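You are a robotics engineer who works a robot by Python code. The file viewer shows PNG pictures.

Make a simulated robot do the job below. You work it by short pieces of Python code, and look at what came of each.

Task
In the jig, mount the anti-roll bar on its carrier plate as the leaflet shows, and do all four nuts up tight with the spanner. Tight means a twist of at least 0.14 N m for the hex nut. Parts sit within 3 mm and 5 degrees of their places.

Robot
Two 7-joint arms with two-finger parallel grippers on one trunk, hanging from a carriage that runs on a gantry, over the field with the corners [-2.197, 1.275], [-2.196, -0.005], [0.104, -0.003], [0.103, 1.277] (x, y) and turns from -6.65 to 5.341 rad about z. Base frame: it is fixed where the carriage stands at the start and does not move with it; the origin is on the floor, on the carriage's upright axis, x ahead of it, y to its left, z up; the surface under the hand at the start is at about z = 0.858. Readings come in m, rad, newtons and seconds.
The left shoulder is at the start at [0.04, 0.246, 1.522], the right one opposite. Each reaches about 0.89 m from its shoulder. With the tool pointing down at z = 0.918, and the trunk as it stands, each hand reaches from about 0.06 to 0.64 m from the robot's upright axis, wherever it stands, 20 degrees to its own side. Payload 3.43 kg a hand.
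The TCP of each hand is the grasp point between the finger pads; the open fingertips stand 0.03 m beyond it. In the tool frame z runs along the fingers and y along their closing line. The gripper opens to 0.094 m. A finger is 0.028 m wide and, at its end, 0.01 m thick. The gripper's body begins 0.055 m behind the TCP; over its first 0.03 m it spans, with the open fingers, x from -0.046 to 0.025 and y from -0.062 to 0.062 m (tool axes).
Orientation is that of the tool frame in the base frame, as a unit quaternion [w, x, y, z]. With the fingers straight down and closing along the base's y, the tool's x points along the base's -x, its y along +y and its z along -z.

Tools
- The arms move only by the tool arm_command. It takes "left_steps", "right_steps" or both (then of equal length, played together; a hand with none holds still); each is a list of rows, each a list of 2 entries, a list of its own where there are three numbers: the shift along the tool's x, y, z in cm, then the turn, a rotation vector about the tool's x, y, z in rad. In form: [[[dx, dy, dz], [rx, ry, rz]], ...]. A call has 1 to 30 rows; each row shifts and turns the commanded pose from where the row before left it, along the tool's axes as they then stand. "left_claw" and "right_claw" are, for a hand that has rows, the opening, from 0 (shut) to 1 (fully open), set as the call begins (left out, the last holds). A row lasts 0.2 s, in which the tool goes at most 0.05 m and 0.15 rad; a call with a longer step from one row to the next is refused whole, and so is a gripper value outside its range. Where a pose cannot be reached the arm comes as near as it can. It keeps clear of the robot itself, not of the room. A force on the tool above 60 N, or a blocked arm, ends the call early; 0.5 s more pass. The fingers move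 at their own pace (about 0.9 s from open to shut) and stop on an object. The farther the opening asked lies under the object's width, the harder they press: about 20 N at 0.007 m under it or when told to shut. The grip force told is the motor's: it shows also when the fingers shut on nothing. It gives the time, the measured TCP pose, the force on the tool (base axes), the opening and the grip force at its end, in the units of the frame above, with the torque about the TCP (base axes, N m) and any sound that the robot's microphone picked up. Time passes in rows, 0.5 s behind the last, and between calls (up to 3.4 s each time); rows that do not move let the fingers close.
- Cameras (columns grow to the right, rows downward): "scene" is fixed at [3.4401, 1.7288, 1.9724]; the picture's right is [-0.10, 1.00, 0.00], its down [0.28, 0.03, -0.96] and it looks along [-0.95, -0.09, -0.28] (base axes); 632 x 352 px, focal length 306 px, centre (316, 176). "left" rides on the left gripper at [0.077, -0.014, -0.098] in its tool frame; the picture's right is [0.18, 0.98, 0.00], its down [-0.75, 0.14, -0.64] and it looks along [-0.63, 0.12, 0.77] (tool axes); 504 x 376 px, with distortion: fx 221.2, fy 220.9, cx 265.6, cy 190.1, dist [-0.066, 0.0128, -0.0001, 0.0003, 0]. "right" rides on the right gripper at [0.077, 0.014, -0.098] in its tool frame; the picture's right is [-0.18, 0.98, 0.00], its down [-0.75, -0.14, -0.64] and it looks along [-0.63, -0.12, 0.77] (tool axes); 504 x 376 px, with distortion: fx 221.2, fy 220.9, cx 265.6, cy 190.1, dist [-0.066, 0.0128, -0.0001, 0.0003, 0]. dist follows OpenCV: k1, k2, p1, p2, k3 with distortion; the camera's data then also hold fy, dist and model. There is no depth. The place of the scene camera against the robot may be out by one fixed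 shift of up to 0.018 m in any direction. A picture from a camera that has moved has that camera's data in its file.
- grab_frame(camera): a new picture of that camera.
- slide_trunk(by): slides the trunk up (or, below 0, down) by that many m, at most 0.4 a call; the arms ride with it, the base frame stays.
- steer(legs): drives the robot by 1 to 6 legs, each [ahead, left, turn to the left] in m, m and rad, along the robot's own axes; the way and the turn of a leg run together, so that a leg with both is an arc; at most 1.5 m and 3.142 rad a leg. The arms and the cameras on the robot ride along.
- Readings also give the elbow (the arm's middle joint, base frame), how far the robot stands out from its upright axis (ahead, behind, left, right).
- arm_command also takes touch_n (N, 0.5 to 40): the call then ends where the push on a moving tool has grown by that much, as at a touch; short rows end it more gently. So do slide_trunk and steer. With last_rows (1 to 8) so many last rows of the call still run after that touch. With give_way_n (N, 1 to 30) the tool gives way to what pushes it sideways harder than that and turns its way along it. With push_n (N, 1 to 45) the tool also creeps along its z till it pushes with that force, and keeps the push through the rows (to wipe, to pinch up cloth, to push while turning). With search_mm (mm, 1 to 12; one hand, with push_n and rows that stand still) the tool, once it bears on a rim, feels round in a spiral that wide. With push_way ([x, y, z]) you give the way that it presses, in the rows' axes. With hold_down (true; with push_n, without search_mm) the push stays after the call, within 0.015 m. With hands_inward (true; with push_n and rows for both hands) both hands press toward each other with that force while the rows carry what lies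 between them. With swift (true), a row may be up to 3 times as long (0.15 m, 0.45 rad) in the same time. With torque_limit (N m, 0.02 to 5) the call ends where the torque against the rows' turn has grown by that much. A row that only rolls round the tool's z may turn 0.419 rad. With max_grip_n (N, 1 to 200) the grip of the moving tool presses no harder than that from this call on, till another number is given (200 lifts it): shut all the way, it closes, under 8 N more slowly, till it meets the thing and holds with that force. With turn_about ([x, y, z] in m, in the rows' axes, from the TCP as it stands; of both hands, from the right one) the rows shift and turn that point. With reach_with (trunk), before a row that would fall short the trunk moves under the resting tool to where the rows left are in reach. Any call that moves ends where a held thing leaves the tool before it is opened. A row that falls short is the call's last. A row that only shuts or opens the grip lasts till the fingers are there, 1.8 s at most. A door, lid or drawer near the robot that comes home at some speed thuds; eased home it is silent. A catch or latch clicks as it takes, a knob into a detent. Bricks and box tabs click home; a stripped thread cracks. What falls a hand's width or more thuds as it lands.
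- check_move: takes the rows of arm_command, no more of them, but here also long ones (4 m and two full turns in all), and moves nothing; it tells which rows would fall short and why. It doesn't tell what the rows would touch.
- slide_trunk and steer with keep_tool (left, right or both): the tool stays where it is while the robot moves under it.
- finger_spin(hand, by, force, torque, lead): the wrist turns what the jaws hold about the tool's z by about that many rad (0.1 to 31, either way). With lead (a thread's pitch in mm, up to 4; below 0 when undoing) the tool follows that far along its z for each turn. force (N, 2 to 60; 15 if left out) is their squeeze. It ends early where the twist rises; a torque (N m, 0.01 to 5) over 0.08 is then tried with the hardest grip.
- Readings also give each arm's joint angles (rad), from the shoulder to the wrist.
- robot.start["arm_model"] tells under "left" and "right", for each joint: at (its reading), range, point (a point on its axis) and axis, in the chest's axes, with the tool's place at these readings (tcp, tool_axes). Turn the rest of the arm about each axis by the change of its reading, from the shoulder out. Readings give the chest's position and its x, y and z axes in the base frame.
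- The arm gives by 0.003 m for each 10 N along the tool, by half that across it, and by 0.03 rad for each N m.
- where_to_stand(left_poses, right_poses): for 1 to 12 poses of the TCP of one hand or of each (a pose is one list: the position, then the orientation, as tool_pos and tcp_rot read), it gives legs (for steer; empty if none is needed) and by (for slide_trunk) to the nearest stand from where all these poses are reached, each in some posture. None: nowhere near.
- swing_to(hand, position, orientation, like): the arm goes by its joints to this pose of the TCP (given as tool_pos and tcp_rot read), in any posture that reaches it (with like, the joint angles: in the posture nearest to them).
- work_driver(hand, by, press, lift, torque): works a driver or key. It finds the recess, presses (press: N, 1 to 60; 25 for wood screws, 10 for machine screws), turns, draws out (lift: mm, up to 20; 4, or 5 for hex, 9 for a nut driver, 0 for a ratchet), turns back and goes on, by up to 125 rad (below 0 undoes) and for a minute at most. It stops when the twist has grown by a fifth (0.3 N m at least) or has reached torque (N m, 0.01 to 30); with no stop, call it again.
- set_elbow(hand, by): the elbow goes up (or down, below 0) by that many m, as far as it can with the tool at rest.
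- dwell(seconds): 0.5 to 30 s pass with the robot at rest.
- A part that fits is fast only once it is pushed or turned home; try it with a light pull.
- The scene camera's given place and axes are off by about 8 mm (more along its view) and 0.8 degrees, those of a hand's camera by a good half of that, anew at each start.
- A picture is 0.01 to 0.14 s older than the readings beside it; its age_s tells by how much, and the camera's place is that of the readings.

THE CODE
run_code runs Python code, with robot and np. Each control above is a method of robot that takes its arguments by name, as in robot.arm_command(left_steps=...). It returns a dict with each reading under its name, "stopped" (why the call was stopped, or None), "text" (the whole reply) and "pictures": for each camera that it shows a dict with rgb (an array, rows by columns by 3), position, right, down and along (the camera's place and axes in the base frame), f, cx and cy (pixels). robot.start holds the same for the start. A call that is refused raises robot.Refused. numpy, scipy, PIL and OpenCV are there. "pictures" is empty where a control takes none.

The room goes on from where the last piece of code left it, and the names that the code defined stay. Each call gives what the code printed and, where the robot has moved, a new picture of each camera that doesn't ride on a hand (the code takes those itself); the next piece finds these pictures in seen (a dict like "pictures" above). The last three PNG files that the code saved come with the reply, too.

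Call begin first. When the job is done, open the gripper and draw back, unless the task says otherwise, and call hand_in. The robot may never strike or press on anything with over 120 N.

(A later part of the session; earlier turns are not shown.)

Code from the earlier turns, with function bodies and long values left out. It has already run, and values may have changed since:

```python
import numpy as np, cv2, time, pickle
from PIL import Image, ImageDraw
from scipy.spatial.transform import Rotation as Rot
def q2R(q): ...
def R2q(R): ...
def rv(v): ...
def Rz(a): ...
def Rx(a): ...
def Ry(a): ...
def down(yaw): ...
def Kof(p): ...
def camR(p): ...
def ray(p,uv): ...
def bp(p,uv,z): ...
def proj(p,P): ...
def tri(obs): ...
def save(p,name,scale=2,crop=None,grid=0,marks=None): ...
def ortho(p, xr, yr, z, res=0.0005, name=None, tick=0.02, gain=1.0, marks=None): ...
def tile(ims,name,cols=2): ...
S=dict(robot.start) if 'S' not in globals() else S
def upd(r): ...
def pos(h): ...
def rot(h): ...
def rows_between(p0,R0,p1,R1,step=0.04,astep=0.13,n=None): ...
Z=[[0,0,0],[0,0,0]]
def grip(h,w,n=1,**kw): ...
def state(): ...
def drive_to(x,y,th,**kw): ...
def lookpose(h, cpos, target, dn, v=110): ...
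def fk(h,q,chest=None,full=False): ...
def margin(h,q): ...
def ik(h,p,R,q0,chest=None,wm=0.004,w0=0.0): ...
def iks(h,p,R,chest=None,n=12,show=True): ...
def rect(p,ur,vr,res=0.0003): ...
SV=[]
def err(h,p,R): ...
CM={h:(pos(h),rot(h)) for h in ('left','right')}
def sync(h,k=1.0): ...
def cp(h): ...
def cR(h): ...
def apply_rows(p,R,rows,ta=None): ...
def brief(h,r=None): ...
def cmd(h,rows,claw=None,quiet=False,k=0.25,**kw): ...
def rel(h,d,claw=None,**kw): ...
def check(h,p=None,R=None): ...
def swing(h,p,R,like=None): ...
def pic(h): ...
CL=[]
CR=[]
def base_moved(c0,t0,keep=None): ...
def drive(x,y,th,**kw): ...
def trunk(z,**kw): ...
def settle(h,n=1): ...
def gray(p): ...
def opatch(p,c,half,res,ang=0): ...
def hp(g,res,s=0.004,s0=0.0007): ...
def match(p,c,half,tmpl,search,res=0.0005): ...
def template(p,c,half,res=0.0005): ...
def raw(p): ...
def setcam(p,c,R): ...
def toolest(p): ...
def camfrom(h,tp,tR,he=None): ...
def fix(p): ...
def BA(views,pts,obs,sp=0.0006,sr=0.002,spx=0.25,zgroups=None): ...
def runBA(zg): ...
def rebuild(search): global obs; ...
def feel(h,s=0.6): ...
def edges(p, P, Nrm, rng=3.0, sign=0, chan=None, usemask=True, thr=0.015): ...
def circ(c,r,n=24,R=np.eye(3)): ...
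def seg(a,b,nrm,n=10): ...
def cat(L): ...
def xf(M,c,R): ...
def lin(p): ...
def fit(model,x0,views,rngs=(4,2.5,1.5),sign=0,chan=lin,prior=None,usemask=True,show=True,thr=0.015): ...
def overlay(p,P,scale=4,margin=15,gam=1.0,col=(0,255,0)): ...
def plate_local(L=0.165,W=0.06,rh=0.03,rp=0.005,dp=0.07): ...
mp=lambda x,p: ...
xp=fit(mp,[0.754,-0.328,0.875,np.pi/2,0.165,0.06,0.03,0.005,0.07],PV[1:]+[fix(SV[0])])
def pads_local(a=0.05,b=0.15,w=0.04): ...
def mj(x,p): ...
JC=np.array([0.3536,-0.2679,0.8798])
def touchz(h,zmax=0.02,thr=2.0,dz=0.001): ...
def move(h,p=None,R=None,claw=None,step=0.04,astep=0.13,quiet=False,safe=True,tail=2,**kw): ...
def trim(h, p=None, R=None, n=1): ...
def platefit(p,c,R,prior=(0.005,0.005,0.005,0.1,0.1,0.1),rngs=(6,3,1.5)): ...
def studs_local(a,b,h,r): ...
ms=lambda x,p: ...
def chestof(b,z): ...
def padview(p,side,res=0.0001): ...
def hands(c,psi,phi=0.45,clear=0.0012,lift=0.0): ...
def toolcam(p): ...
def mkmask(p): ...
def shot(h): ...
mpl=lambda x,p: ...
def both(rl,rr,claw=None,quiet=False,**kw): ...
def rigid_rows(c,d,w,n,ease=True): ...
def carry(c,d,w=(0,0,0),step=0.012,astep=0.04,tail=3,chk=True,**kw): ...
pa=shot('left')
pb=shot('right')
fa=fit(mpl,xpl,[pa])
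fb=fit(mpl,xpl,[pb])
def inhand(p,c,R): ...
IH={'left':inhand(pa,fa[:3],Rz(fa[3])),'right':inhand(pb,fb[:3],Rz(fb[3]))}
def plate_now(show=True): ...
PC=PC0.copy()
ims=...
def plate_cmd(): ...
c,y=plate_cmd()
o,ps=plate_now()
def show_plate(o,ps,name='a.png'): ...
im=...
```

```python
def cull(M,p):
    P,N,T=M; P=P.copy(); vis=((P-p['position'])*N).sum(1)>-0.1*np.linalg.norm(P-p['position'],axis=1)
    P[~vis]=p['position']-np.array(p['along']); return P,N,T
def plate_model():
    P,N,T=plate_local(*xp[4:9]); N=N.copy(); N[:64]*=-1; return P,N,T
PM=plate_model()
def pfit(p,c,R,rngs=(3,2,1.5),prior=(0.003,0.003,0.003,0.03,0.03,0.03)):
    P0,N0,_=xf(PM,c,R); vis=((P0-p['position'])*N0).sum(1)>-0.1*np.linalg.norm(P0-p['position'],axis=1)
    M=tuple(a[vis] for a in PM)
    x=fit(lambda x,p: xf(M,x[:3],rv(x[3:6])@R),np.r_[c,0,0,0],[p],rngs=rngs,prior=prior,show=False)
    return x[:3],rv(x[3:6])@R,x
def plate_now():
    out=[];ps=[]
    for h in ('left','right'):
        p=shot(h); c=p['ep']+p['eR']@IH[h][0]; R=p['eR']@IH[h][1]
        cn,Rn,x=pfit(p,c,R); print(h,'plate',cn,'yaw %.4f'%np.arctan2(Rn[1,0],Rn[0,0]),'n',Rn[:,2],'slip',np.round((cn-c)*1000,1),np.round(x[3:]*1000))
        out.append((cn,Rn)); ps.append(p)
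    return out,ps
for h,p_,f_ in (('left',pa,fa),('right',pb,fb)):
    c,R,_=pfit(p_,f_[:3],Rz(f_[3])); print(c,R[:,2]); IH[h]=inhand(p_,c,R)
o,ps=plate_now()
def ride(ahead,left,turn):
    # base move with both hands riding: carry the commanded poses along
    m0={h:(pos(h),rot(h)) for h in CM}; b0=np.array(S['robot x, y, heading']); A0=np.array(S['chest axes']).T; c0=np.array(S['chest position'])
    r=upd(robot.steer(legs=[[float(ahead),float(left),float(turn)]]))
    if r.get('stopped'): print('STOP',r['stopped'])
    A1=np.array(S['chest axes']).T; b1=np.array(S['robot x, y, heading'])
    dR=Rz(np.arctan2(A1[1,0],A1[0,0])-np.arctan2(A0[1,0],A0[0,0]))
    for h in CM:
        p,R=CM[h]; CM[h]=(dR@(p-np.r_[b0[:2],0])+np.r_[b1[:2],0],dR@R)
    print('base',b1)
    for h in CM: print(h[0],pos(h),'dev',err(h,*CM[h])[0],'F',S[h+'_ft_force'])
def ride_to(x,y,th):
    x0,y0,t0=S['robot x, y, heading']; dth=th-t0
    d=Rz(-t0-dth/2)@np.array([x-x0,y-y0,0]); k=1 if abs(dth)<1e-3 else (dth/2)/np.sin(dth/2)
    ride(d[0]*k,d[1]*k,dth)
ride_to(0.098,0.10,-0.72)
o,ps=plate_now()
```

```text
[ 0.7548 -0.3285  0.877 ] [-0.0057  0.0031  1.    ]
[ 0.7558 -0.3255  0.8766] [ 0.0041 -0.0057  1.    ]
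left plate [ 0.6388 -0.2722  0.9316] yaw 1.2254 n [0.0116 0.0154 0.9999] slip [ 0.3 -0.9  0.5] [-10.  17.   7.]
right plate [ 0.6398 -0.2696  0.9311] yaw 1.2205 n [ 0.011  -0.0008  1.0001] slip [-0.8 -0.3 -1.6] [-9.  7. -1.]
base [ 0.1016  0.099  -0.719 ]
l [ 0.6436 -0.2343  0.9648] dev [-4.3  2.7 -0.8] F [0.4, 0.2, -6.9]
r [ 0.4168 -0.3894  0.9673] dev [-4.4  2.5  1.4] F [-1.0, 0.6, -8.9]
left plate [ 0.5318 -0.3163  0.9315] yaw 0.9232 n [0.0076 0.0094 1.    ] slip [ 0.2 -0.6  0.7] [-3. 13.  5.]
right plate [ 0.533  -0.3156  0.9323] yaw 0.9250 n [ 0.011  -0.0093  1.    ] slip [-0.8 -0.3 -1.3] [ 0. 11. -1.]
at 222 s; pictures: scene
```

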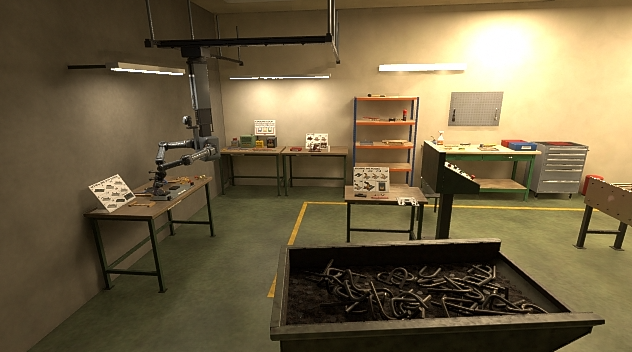

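```python
def sync_both(k=1.0,z=False):
    d=np.mean([pos(h)-cp(h) for h in CM],0)*k
    if not z: d[2]=0
    for h in CM: CM[h]=(cp(h)+d,cR(h))
sync_both()
c,y=plate_cmd(); print(c,y)
carry(c,np.array([0.50,-0.27,c[2]])-c,(0,0,-0.35),step=0.008,astep=0.025)
ride_to(0.098,0.22,-1.1); sync_both()
o,ps=plate_now()
print(S['left_joint angles'],S['right_joint angles'],S['chest position'])
c,y=plate_cmd(); print(c,y)
```

```text
[ 0.5324 -0.3151  0.932 ] 0.9259665359574206
l [ 0.6323 -0.2331  0.9641] dev [ 0.2 -0.9 -1.5] F [2.63, 0.52, -6.75] M [0.02, 0.01, 0.0] o 0.0073 20.2
r [ 0.367  -0.2997  0.9664] dev [1.1 0.3 0.5] F [-2.17, -0.31, -7.75] M [0.01, 0.05, 0.02] o 0.0075 19.9
base [ 0.0929  0.2231 -1.082 ]
l [ 0.4705 -0.2856  0.9651] dev [ 3.2 -7.7 -0.5] F [3.1, -0.3, -6.5]
r [ 0.1981 -0.2512  0.9668] dev [ 3.4 -6.5  0.9] F [-4.5, 0.2, -8.6]
left plate [ 0.3314 -0.2734  0.9299] yaw 0.2032 n [ 0.0167 -0.0057  1.    ] slip [-1.   0.2 -0.3] [13. 17. -1.]
right plate [ 0.3335 -0.2728  0.9315] yaw 0.2004 n [ 0.0049 -0.0332  0.9995] slip [-0.6  0.6 -0.9] [24.  6.  0.]
[1.473, 0.469, -1.829, 1.389, -0.826, -0.169, -1.292] [1.696, 0.234, -2.128, 1.847, -1.307, -0.375, 0.67] [0.094, 0.2217, 1.3331]
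[ 0.3338 -0.2724  0.932 ] 0.20547763847892148
at 227 s; pictures: scene
```

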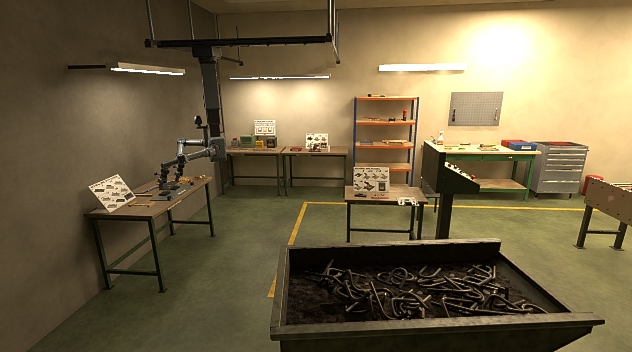

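```python
carry(c,np.array([JC[0],JC[1],0.925])-c,(0,0,-y+0.003),step=0.008,astep=0.025)
c,y=plate_cmd()
carry(c,(0,0,0.903-c[2]),step=0.006)
o,ps=plate_now()
ims=[]
for o_,p_ in zip(o,ps):
    pins=np.concatenate([circ(JC+[s*0.0702,0,0.012],0.0025,10)[0] for s in (-1,1)])
    pads=xf(pads_local(),JC,np.eye(3))[0]
    ims.append(overlay(p_,np.r_[xf(PM,*o_)[0],pins],3,gam=1.5))
tile(ims,'a.png',1)
```

```text
l [ 0.4854 -0.3075  0.9568] dev [ 0.3  0.3 -1.7] F [-0.12, 0.06, -7.0] M [0.04, -0.03, 0.03] o 0.0073 19.9
r [ 0.225  -0.221   0.9573] dev [ 0.3 -0.5 -1.6] F [0.32, 0.4, -7.46] M [0.04, 0.01, 0.07] o 0.0075 20.0
l [ 0.4847 -0.308   0.9354] dev [-0.4 -0.2 -1.1] F [-1.24, 0.31, -7.2] M [0.06, 0.11, 0.02] o 0.0073 20.1
r [ 0.226  -0.22    0.9365] dev [ 1.3  0.5 -0.4] F [1.47, -0.4, -7.59] M [0.04, -0.06, 0.06] o 0.0075 20.0
left plate [ 0.3523 -0.268   0.901 ] yaw 0.0003 n [-0.0113 -0.0251  0.9997] slip [-0.2  0.2 -0.8] [ 31. -18.  -0.]
right plate [ 0.354  -0.2682  0.9005] yaw -0.0031 n [ 0.0036 -0.0343  0.9994] slip [-0.4  0.5 -1.8] [27.  6. -3.]
at 231 s; pictures: scene, a.png
```

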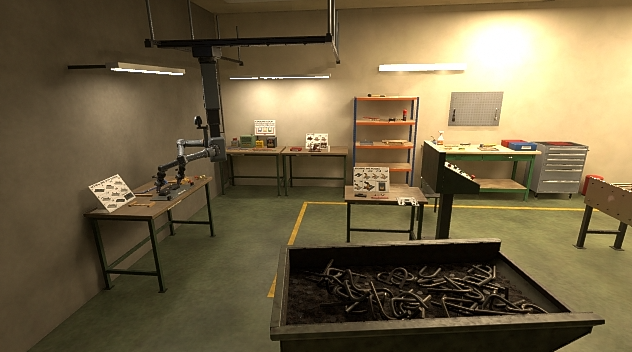

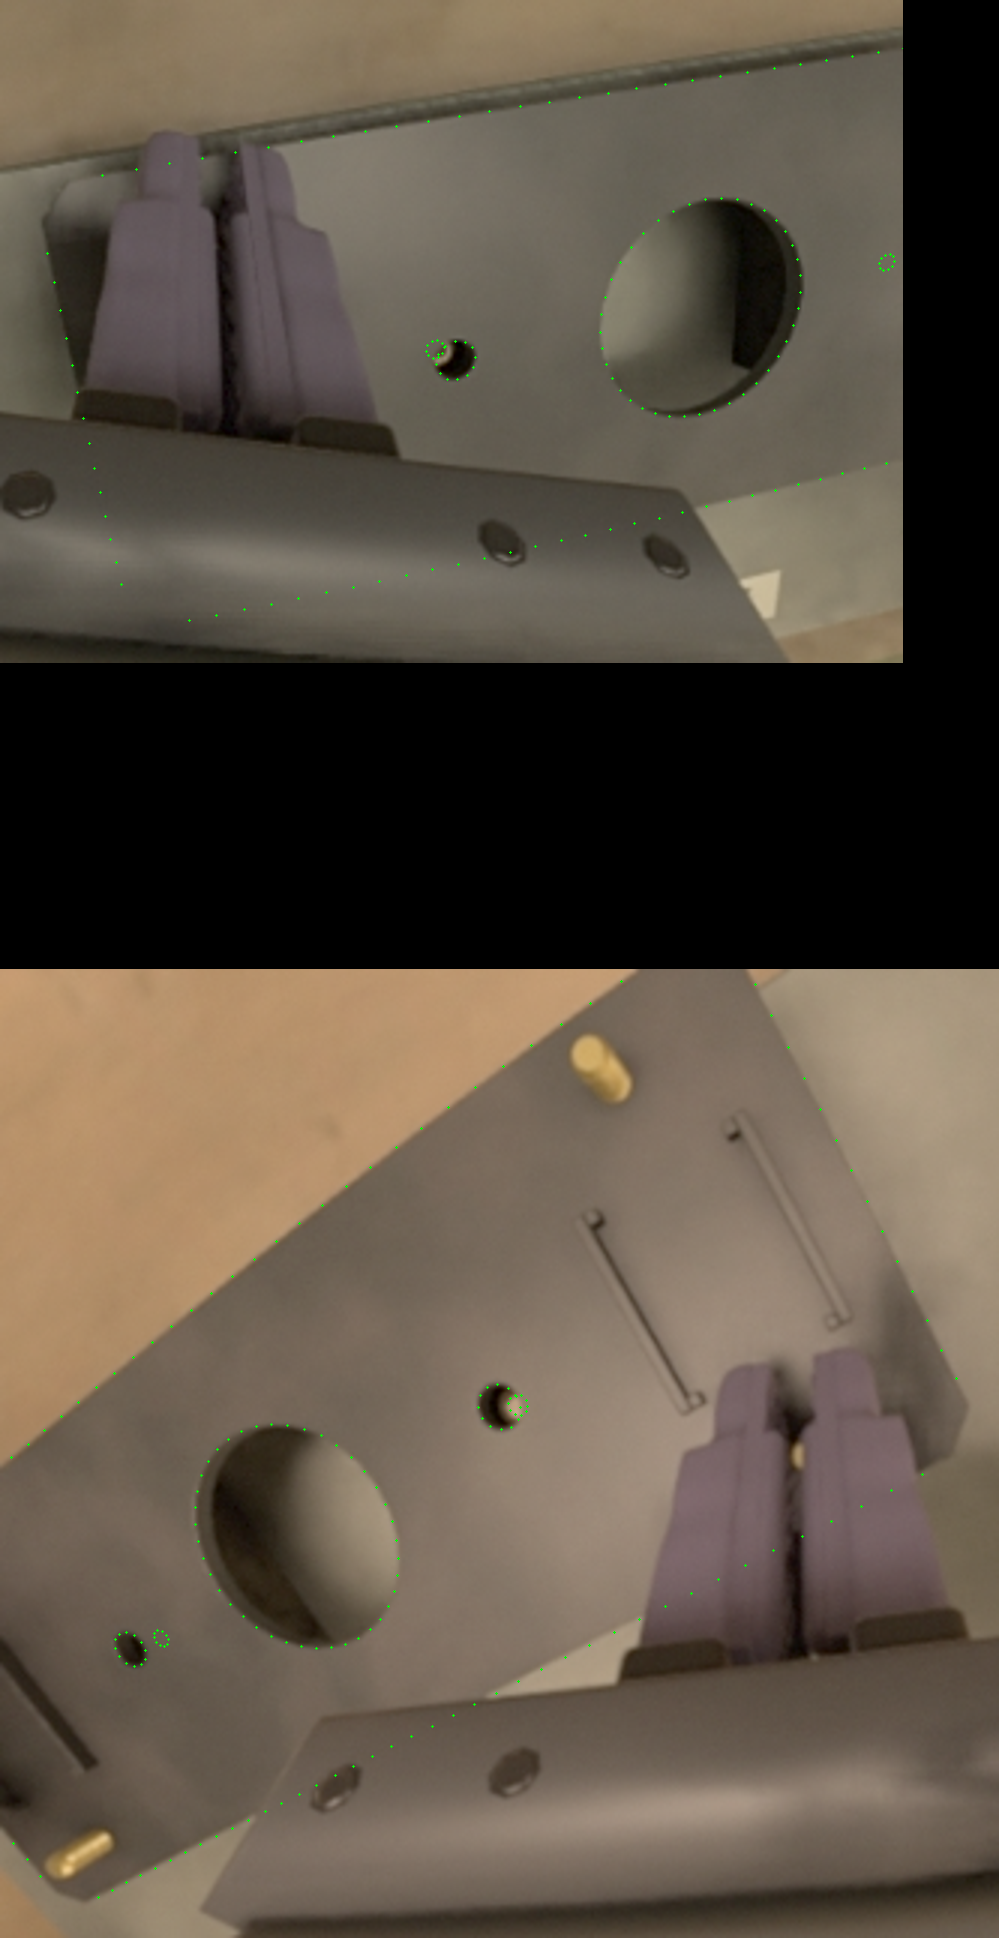

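```python
c,y=plate_cmd(); carry(c,(0.0004,0,-0.003),chk=False,quiet=True)
for i in range(9):
    c,y=plate_cmd(); r=carry(c,(0,0,-0.002),chk=False,quiet=True)
    Fl=np.array(r['left_mean force']); Fr=np.array(r['right_mean force']); print(round(c[2]-0.002,4),pos('left')[2],pos('right')[2],Fl,Fr)
    if Fl[2]+Fr[2]>-2: break
o,ps=plate_now()
tile([save(p_,None,2,crop=(100,60,450,260)) for p_ in ps],'a.png')
```

```text
0.898 0.9295 0.9329 [-0.62 -0.17 -6.97] [ 0.58  0.16 -7.95]
0.896 0.9282 0.9316 [ 1.28 -0.31 -6.74] [-1.29  0.6  -7.36]
0.894 0.9267 0.9289 [ 2.74 -0.63 -6.53] [-2.33  1.56 -7.83]
0.892 0.9247 0.9264 [ 2.28 -1.08 -7.05] [-2.5   0.97 -7.29]
0.89 0.9244 0.9246 [ 3.78 -1.44 -7.42] [-3.71  1.74 -7.75]
0.888 0.9194 0.9212 [ 3.33 -1.53 -7.  ] [-3.64  1.29 -6.95]
0.886 0.9189 0.9202 [ 1.45  1.6  -1.25] [-2.63  2.03 -4.84]
0.884 0.9189 0.92 [1.21 0.42 2.68] [-4.03  2.78  0.04]
left plate [ 0.3522 -0.2678  0.8839] yaw 0.0030 n [-0.0021  0.0025  1.0001] slip [-0.3  0.1 -1.5] [ 6. -6.  1.]
right plate [ 0.3548 -0.2681  0.8846] yaw -0.0020 n [ 0.0005 -0.0096  1.    ] slip [-0.3  0.6 -0.5] [ 5.  3. -1.]
at 239 s; pictures: scene, a.png
```

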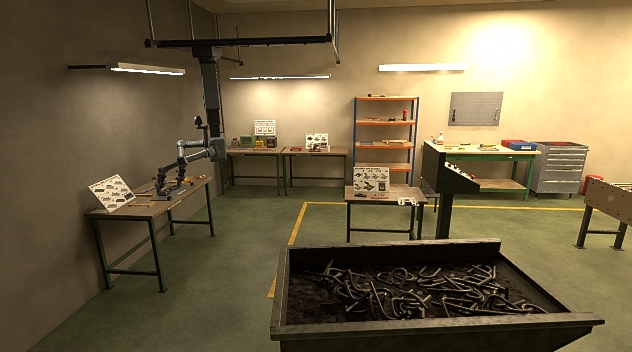

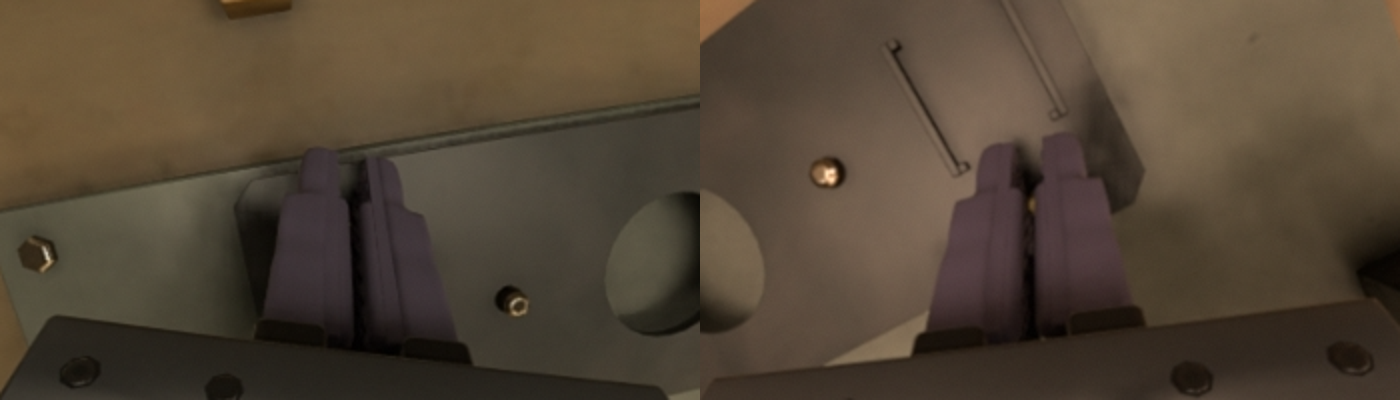

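```python
both([Z]*3,[Z]*3,claw=0.022/0.094)
c,y=plate_cmd(); carry(c,(0,0,0.06),step=0.015,quiet=True)
trunk(1.50)
for b in [(-0.1,0.12,-1.57),(-0.1,0.05,-1.75),(-0.05,0.05,-1.9),(0.0,0.05,-2.0),(0,0.1,-1.75)]:
  for zc in (1.5,):
    s=''
    for P in [(-0.18,-0.16,0.90),(-0.1,-0.38,0.9),(0.224,-0.224,0.93),(0.484,-0.312,0.93),(0.484,-0.224,1.0)]:
        q,e=ik('left',np.array(P),down(np.pi/2),np.array([1.2,0.6,-1.8,1.2,-0.8,-0.2,0]),chestof(b,zc)); s+=' | e=%.3f m=%.2f J4=%.1f J7=%.1f'%(e,margin('left',q).min(),q[3],q[6])
    print(b,zc,s)
state()
```

```text
l [ 0.4843 -0.3062  0.919 ] dev [-1.2  1.6  1.5] F [-0.01, -0.01, -0.54] M [0.0, 0.01, 0.04] o 0.0223 0.0
r [ 0.226  -0.2178  0.9195] dev [0.9 2.7 1.6] F [-0.02, 0.36, -0.55] M [-0.02, 0.01, 0.03] o 0.0222 0.0
chest [0.094, 0.2208, 1.496]
(-0.1, 0.12, -1.57) 1.5  | e=0.000 m=0.38 J4=1.3 J7=-1.3 | e=0.000 m=0.30 J4=0.6 J7=-1.7 | e=0.000 m=0.50 J4=1.7 J7=-1.0 | e=0.000 m=0.54 J4=0.8 J7=-1.7 | e=0.000 m=0.51 J4=1.4 J7=-1.6
(-0.1, 0.05, -1.75) 1.5  | e=0.000 m=0.28 J4=1.5 J7=-0.1 | e=0.000 m=0.40 J4=1.2 J7=-0.6 | e=0.000 m=0.56 J4=2.0 J7=-1.1 | e=0.000 m=0.77 J4=1.3 J7=-1.5 | e=0.000 m=0.81 J4=1.7 J7=-1.3
(-0.05, 0.05, -1.9) 1.5  | e=0.000 m=0.28 J4=1.4 J7=-0.0 | e=0.000 m=0.40 J4=1.2 J7=-0.4 | e=0.000 m=0.47 J4=2.0 J7=-0.9 | e=0.000 m=1.01 J4=1.5 J7=-1.3 | e=0.000 m=0.65 J4=1.9 J7=-1.2
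(0.0, 0.05, -2.0) 1.5  | e=0.000 m=0.26 J4=1.3 J7=-0.3 | e=0.000 m=0.40 J4=1.2 J7=-0.4 | e=0.000 m=0.43 J4=2.1 J7=-0.8 | e=0.000 m=0.87 J4=1.6 J7=-1.1 | e=0.000 m=0.53 J4=2.0 J7=-1.1
(0, 0.1, -1.75) 1.5  | e=0.000 m=0.25 J4=1.1 J7=-1.2 | e=0.000 m=0.29 J4=0.7 J7=-1.5 | e=0.000 m=0.51 J4=1.9 J7=-0.8 | e=0.000 m=0.64 J4=1.4 J7=-1.4 | e=0.000 m=0.67 J4=1.8 J7=-1.2
l p=[ 0.4859 -0.3075  1.1433] z=[-0.139 -0.414 -0.899] yaw=1.247 F=[0.7, -0.6, 0.0] M=[0.01, 0.01, 0.02] open=0.0223 grip=0.0 t=246
   joints [1.511, 0.438, -1.854, 1.253, -0.808, 0.03, -1.531] elbow [0.5816, 0.0696, 1.4697]
r p=[ 0.2256 -0.2182  1.1446] z=[-0.146 -0.41  -0.9  ] yaw=1.235 F=[-0.5, 0.1, -0.9] M=[0.0, 0.01, 0.04] open=0.0222 grip=0.2 t=246
   joints [1.798, 0.021, -2.194, 1.805, -1.302, -0.159, 0.998] elbow [0.0665, -0.2172, 1.5559]
   base [0.0929, 0.2235, -1.082] chest [0.094, 0.2208, 1.496] out [0.698, 0.094, 0.443, 0.318]
at 246 s; pictures: scene
```

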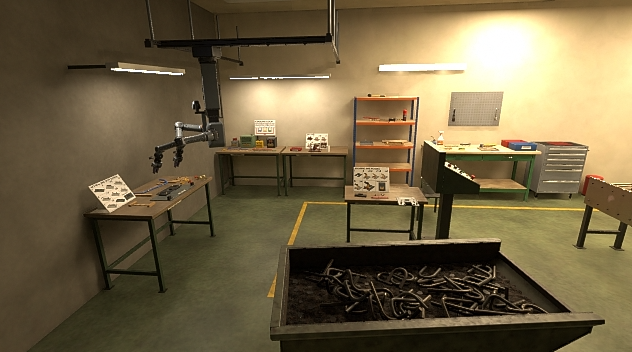

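```python
def rob(a,l,z):
    c=np.array(S['chest position']); A=np.array(S['chest axes']).T
    p=c+A@[a,l,0]; p[2]=z; return p
def head(): return S['robot x, y, heading'][2]
move('right',rob(0.30,-0.40,1.13),down(head()+np.pi),claw=1)
move('left',rob(0.42,0.2,1.13),down(head()+np.pi),claw=1)
drive(-0.1,0.05,-1.8); state()
V={}
for k,(x,y,z,yaw,tilt) in enumerate([(0.484,-0.25,0.96,0.5,0.2),(0.224,-0.25,0.96,0.5,0.2),(0.03,-0.28,0.95,0.5,0.2),(-0.08,-0.29,0.95,0.5,0.2),(-0.03,-0.29,0.98,1.0,0.1),(-0.03,-0.29,0.98,0.0,0.1)]):
    move('left',(x,y,z),down(yaw*np.pi)@Ry(tilt),quiet=True); V[k]=shot('left')
for k in (0,1): 
    c,R,_=pfit(V[k],JC+[0,0,0.005],np.eye(3)); print(c,Rot.from_matrix(R).as_rotvec())
tile([ortho(V[0],(0.44,0.53),(-0.33,-0.21),0.887,0.0002,tick=0.01,gain=2),ortho(V[1],(0.18,0.27),(-0.33,-0.21),0.887,0.0002,tick=0.01,gain=2)],'a.png')
tile([ortho(V[k],(-0.12,0.07),(-0.34,-0.23),0.87,0.0003,tick=0.02,gain=1.2) for k in (2,3,4,5)],'b.png')
```

```text
r p=[-0.1216 -0.2298  1.1333] z=[-0.002  0.004 -1.   ] yaw=2.062 F=[0.3, 0.6, -0.8] M=[-0.01, -0.01, 0.02] open=0.0937 grip=0.1 t=249 {'left_mean force': [0.13, 0.17, 0.05], 'right_mean force': [-0.47, 0.07, -0.04]}
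l p=[ 0.4638 -0.0582  1.1303] z=[ 0.004  0.002 -1.   ] yaw=2.058 F=[-0.3, 0.7, -1.0] M=[-0.03, -0.02, 0.02] open=0.0938 grip=0.0 t=251 {'left_mean force': [0.14, 0.52, -0.09], 'right_mean force': [-0.11, 0.39, 0.2]}
base [-0.0972, 0.0554, -1.829]
l p=[-0.0096 -0.4057  1.1301] z=[ 0.003 -0.    -1.   ] yaw=1.323 F=[-0.4, -0.1, -0.4] M=[0.0, -0.03, 0.0] open=0.0938 grip=0.0 t=256
   joints [1.587, 0.716, -1.927, 1.955, -1.248, -0.117, -0.344] elbow [0.2543, -0.368, 1.4943]
r p=[-0.56   -0.1381  1.1332] z=[ 0.002  0.001 -1.   ] yaw=1.323 F=[1.1, -0.1, -0.2] M=[-0.02, 0.0, 0.02] open=0.0937 grip=0.0 t=256
   joints [1.806, 1.471, -2.189, 2.232, -1.251, -0.211, -0.86] elbow [-0.6842, 0.1016, 1.4928]
   base [-0.0972, 0.0554, -1.829] chest [-0.0962, 0.05, 1.4971] out [0.523, 0.094, 0.522, 0.654]
[ 0.3526 -0.2669  0.8844] [-0.0093 -0.0033 -0.0023]
[ 0.3539 -0.2687  0.8851] [-0.0133  0.001   0.0007]
at 273 s; pictures: scene, a.png, b.png
```

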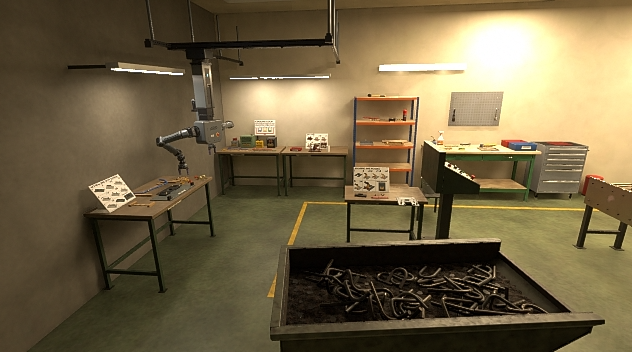

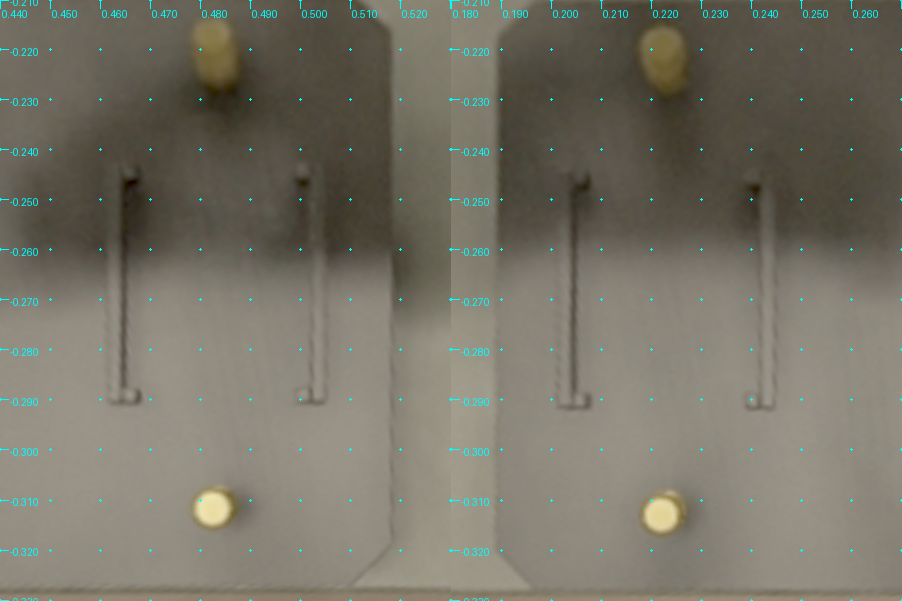

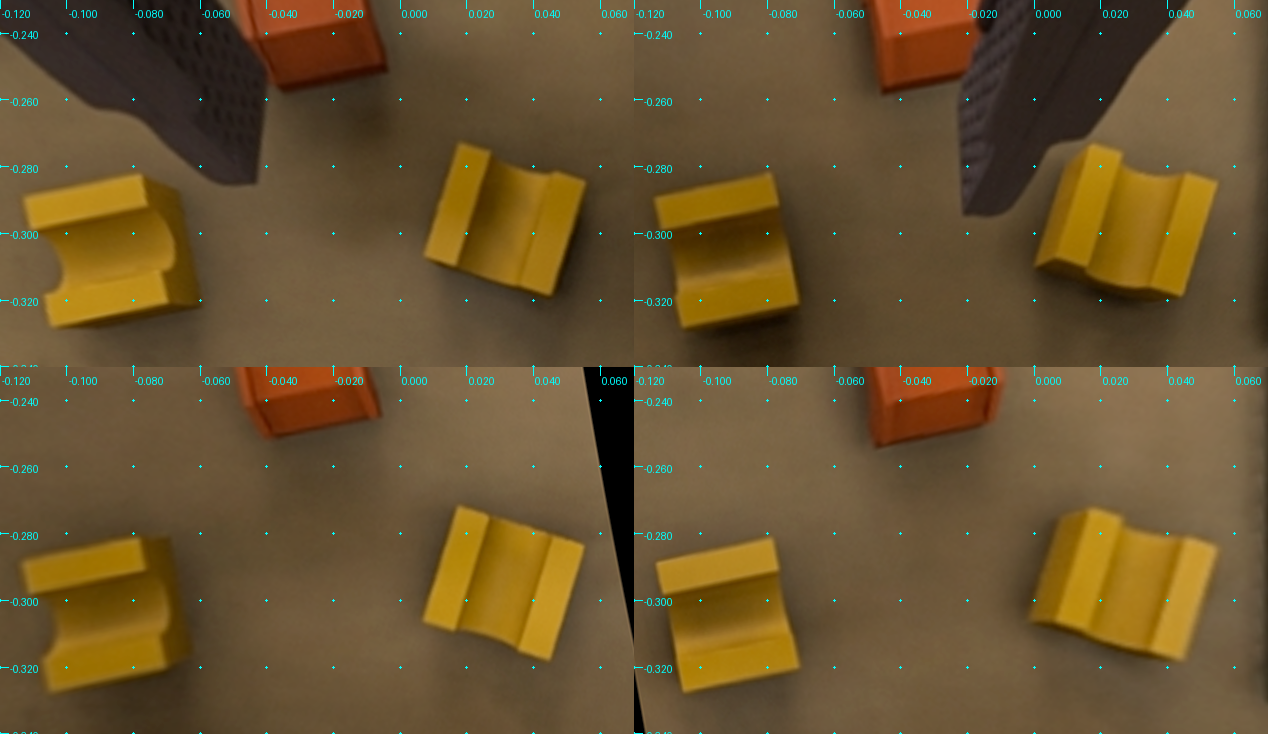

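```python
lib13=r'''
def yel(p):
    if 'y' not in p:
        a=p['rgb'].astype(np.float32); p['y']=(a[...,0]+a[...,1]-2*a[...,2])/120.
    return p['y']
def prism_edges(poly,x0,x1):
    # prism along local x with convex cross-section poly (y,z), counter-clockwise; returns edges with their two face normals
    poly=np.array(poly,float); n=len(poly); E=[]; N=[]
    for i in range(n):
        d=poly[(i+1)%n]-poly[i]; N.append(np.array([0,d[1],-d[0]])/np.linalg.norm(d))
    for i in range(n):
        a=poly[i]; b=poly[(i+1)%n]
        E.append((np.r_[x0,a],np.r_[x1,a],N[i-1],N[i]))
        E.append((np.r_[x0,a],np.r_[x0,b],np.array([-1.,0,0]),N[i]))
        E.append((np.r_[x1,a],np.r_[x1,b],np.array([1.,0,0]),N[i]))
    return E
def sil(E,c,R,p,ds=0.002,keep=None):
    o=R.T@(p['position']-c); L=[]
    for a,b,n1,n2 in E:
        v=o-0.5*(a+b); v=v/np.linalg.norm(v)
        if (v@n1)*(v@n2)<0:
            t=(b-a)/np.linalg.norm(b-a); nn=np.cross(t,v); nn/=np.linalg.norm(nn); nn*=np.sign(nn@(n1+n2))
            L.append(seg(a+0.001*t,b-0.001*t,nn,max(2,int(np.linalg.norm(b-a)/ds))))
    M=cat(L)
    if keep is not None: k=keep(M[0]); M=tuple(a[k] for a in M)
    return M
YE=prism_edges([(-0.02,0),(0.02,0),(0.02,0.02),(-0.02,0.02)],-0.018,0.018)
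ykeep=lambda P: ~((P[:,2]>0.0195)&(np.abs(P[:,1])<0.0115))
def objfit(E,keep,views,c,yaw,chan,free_z=False,rngs=(5,2.5,1.5),show=True,sign=-1):
    Ms={p['id']:sil(E,np.array(c,float),Rz(yaw),p,keep=keep) for p in views}
    m=lambda x,p: xf(Ms[p['id']],x[:3],Rz(x[3]))
    x=fit(m,np.r_[c,yaw],views,rngs=rngs,sign=sign,chan=chan,prior=(0.01,0.01,0.005 if free_z else 0.00002,0.3),show=show,thr=0.03)
    return x,[m(x,p)[0] for p in views]
'''
exec(lib13)
vs=[V[k] for k in (2,3,4,5)]
Y1,P1=objfit(YE,ykeep,vs,(0.031,-0.295,0.85),np.radians(73.5),yel,True)
Y2,P2=objfit(YE,ykeep,vs,(-0.0915,-0.305,0.85),np.radians(10.5),yel,True)
tile([overlay(p_,P,5) for p_,P in zip(vs+vs,P1+P2)],'a.png',4)
def pick(h,xy,yaw,ztip,opening,hover=0.05,refit=None):
    R=down(yaw); z=ztip+0.03
    move(h,(xy[0],xy[1],z+hover),R,claw=opening/0.094,quiet=True)
    move(h,(xy[0],xy[1],z+0.022),R,step=0.02,quiet=True); trim(h)
    return shot(h)
pa=pick('left',Y1[:2],Y1[3]+np.pi/2,0.856,0.05)
y,P=objfit(YE,ykeep,[pa],np.r_[Y1[:2],0.85],Y1[3],yel); overlay(pa,P[0],5,margin=40).save('b.png')
```

```text
fit [ 0.0311 -0.2949  0.8495  1.2729] n [84, 52, 84, 77] med 0.25
fit [-0.0924 -0.3044  0.849   0.2065] n [67, 68, 84, 52] med 0.26
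trim (array([ 2.3, -0.5, -1. ]), array([ 4.1,  3.4, -2.9]))
fit [ 0.0311 -0.2949  0.85    1.2729] n [0] med 0.00
at 280 s; pictures: scene, a.png, b.png
```

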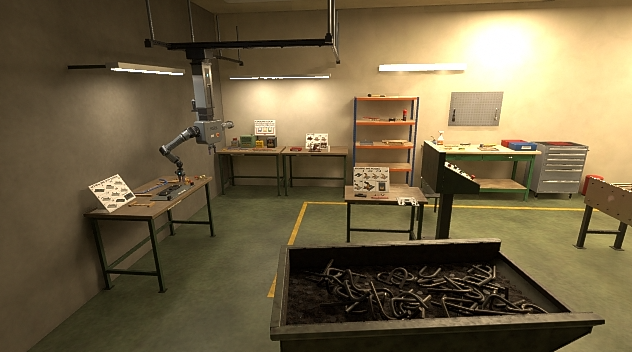

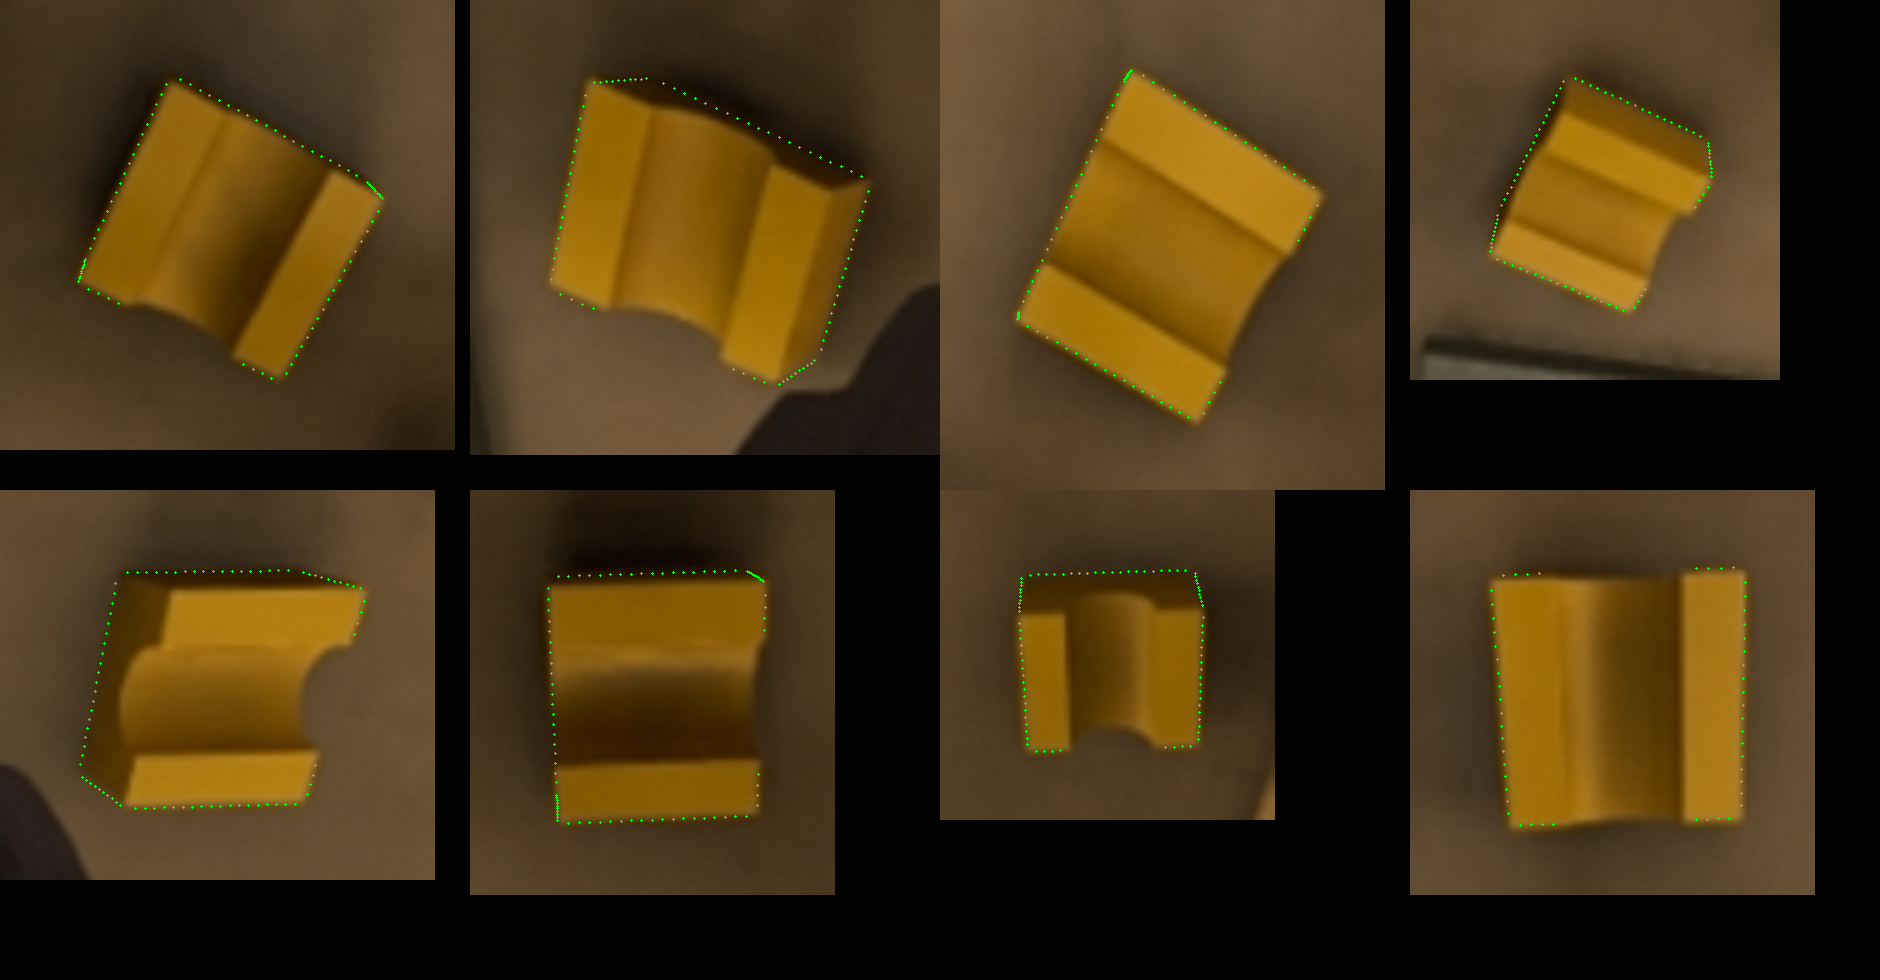

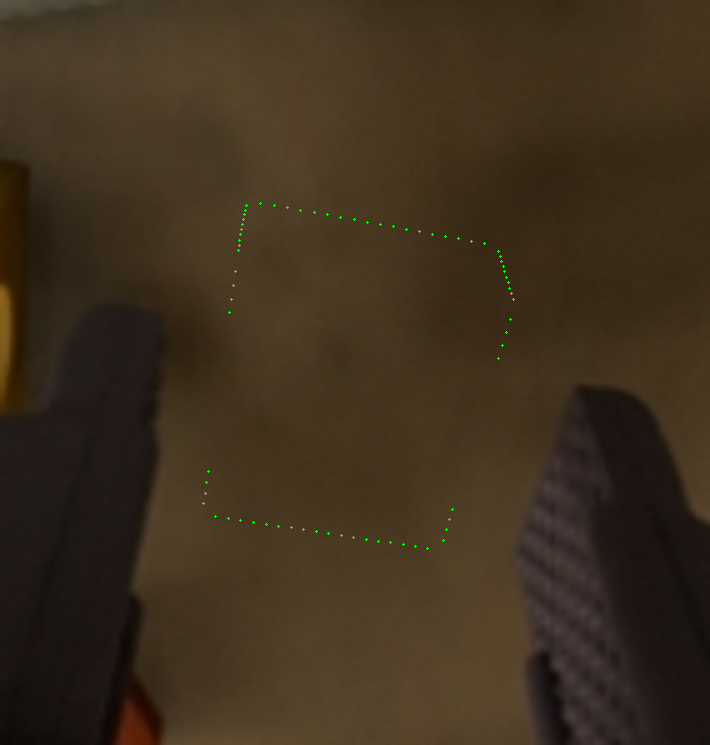

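```python
state(); print(S['text'][-300:])
save(pa,'a.png',2)
print(pa['position'],pa['ep'],pa['age_s'])
move('left',cp('left')+[0,0,0.08],step=0.02)
pb=shot('left'); save(pb,'b.png',2)
ortho(pb,(-0.12,0.12),(-0.42,-0.2),0.87,0.0003,tick=0.02,gain=1.2,name='c.png')
```

```text
l p=[ 0.0331 -0.2951  0.9072] z=[-0.004  0.003 -1.   ] yaw=2.841 F=[-0.2, -0.3, 0.0] M=[0.01, -0.04, -0.01] open=0.0505 grip=0.0 t=280
   joints [0.846, 0.768, -1.752, 1.758, -0.927, -0.611, 0.785] elbow [0.2836, -0.2957, 1.3165]
r p=[-0.5596 -0.1381  1.1326] z=[ 0.002  0.001 -1.   ] yaw=1.323 F=[-0.1, -0.4, 0.1] M=[0.01, 0.04, 0.04] open=0.0937 grip=0.0 t=280
   joints [1.796, 1.471, -2.175, 2.232, -1.255, -0.211, -0.86] elbow [-0.6873, 0.1019, 1.4932]
   base [-0.0972, 0.0554, -1.829] chest [-0.0964, 0.0504, 1.4967] out [0.405, 0.094, 0.535, 0.654]
 a turn about the tool's z of: [4.189, -5.585]
trunk travel left (down, up): [-0.65, 0.131]
robot x, y, heading: [-0.0972, 0.0554, -1.829]
stands out: [0.405, 0.094, 0.535, 0.654]
chest position: [-0.0964, 0.0504, 1.4967]
chest axes: [[-0.2546, -0.9671, 0.0], [0.9671, -0.2546, 0.0], [0.0, 0.0, 1.0]]
[ 0.1082 -0.302   1.0037] [ 0.0321 -0.2954  0.9074] 0.036
l p=[ 0.0329 -0.297   0.9883] z=[-0.004  0.001 -1.   ] yaw=2.841 F=[1.2, -0.5, 0.5] M=[0.0, 0.0, -0.03] open=0.0505 grip=0.0 t=281 {'left_mean force': [0.22, 0.18, 0.31], 'right_mean force': [0.08, -0.16, -0.1]}
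at 281 s; pictures: scene, a.png, b.png, c.png
```

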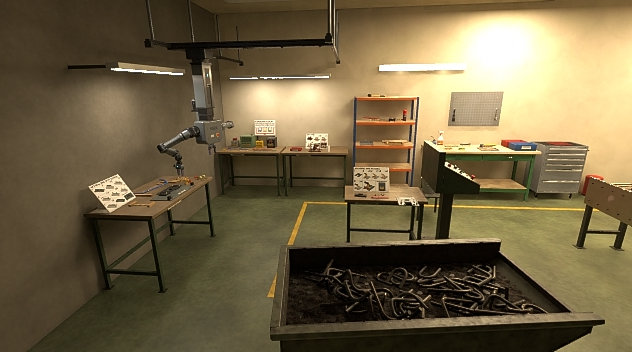

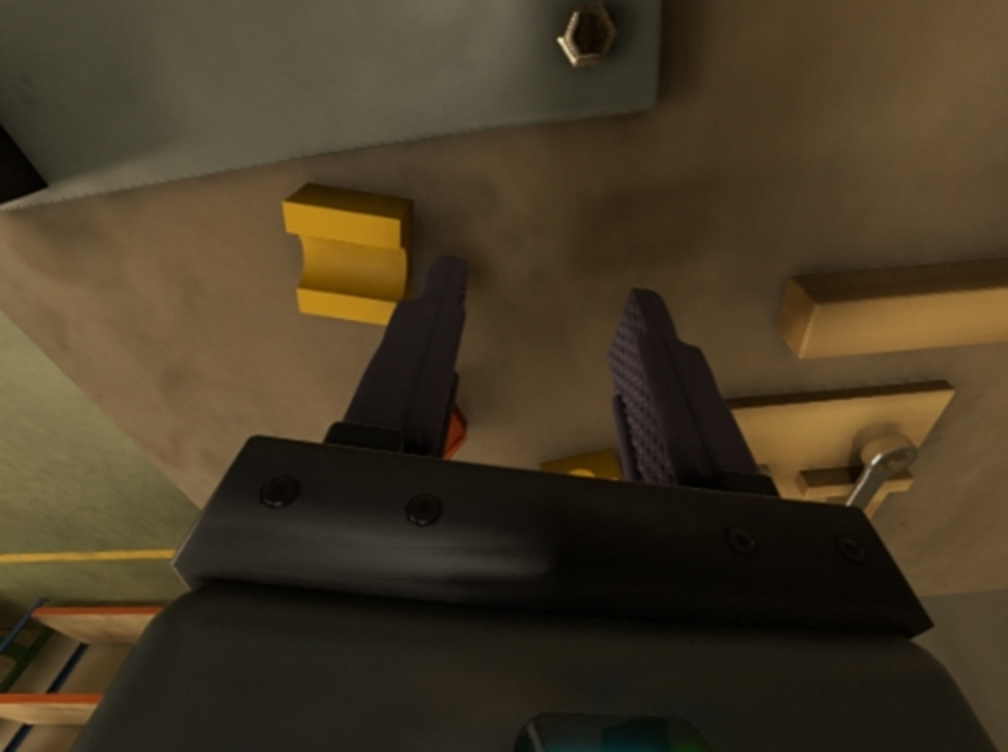

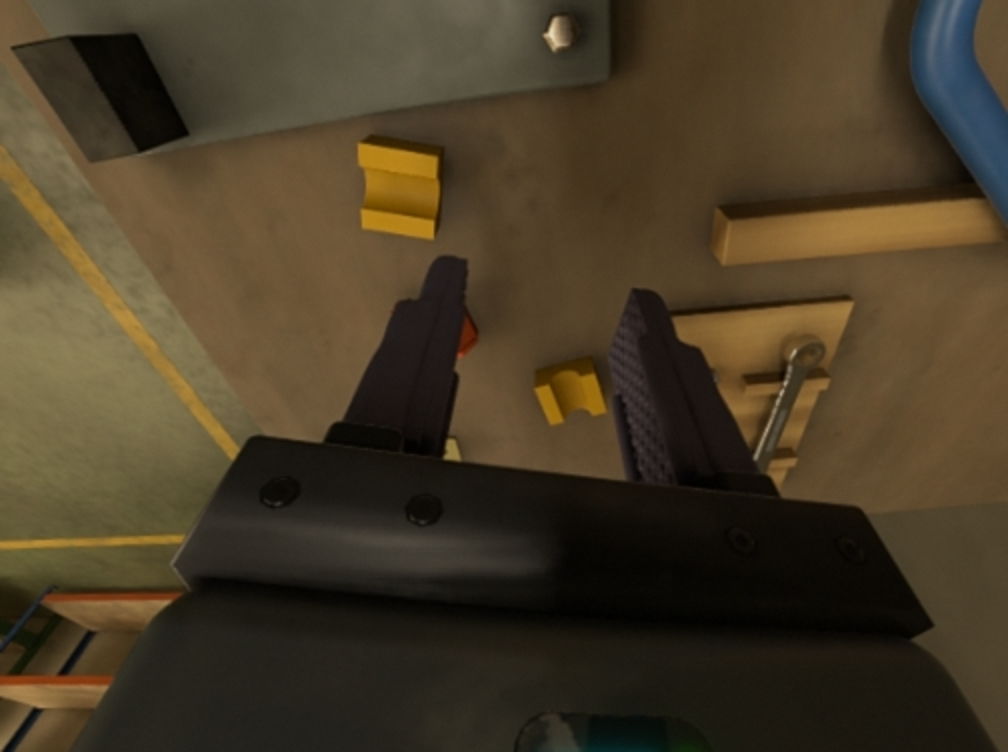

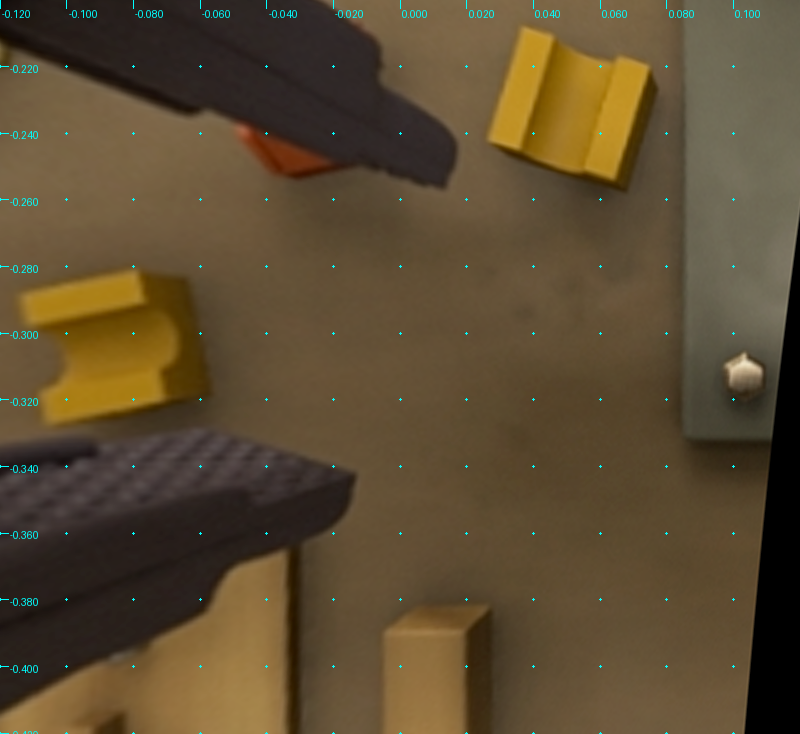

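```python
Y1,P1=objfit(YE,ykeep,[pb],(0.0505,-0.232,0.85),np.radians(73),yel)
pa=pick('left',Y1[:2],Y1[3]+np.pi/2,0.856,0.05)
y,P=objfit(YE,ykeep,[pa],np.r_[Y1[:2],0.85],Y1[3],yel); overlay(pa,P[0],4,margin=40).save('b.png')
```

```text
fit [ 0.0502 -0.2287  0.85    1.3197] n [69] med 0.53
trim (array([-0.9,  0.7, -1.2]), array([-5.3, -1.9,  6.8]))
fit [ 0.0503 -0.2307  0.85    1.2837] n [68] med 0.37
at 284 s; pictures: scene, b.png
```

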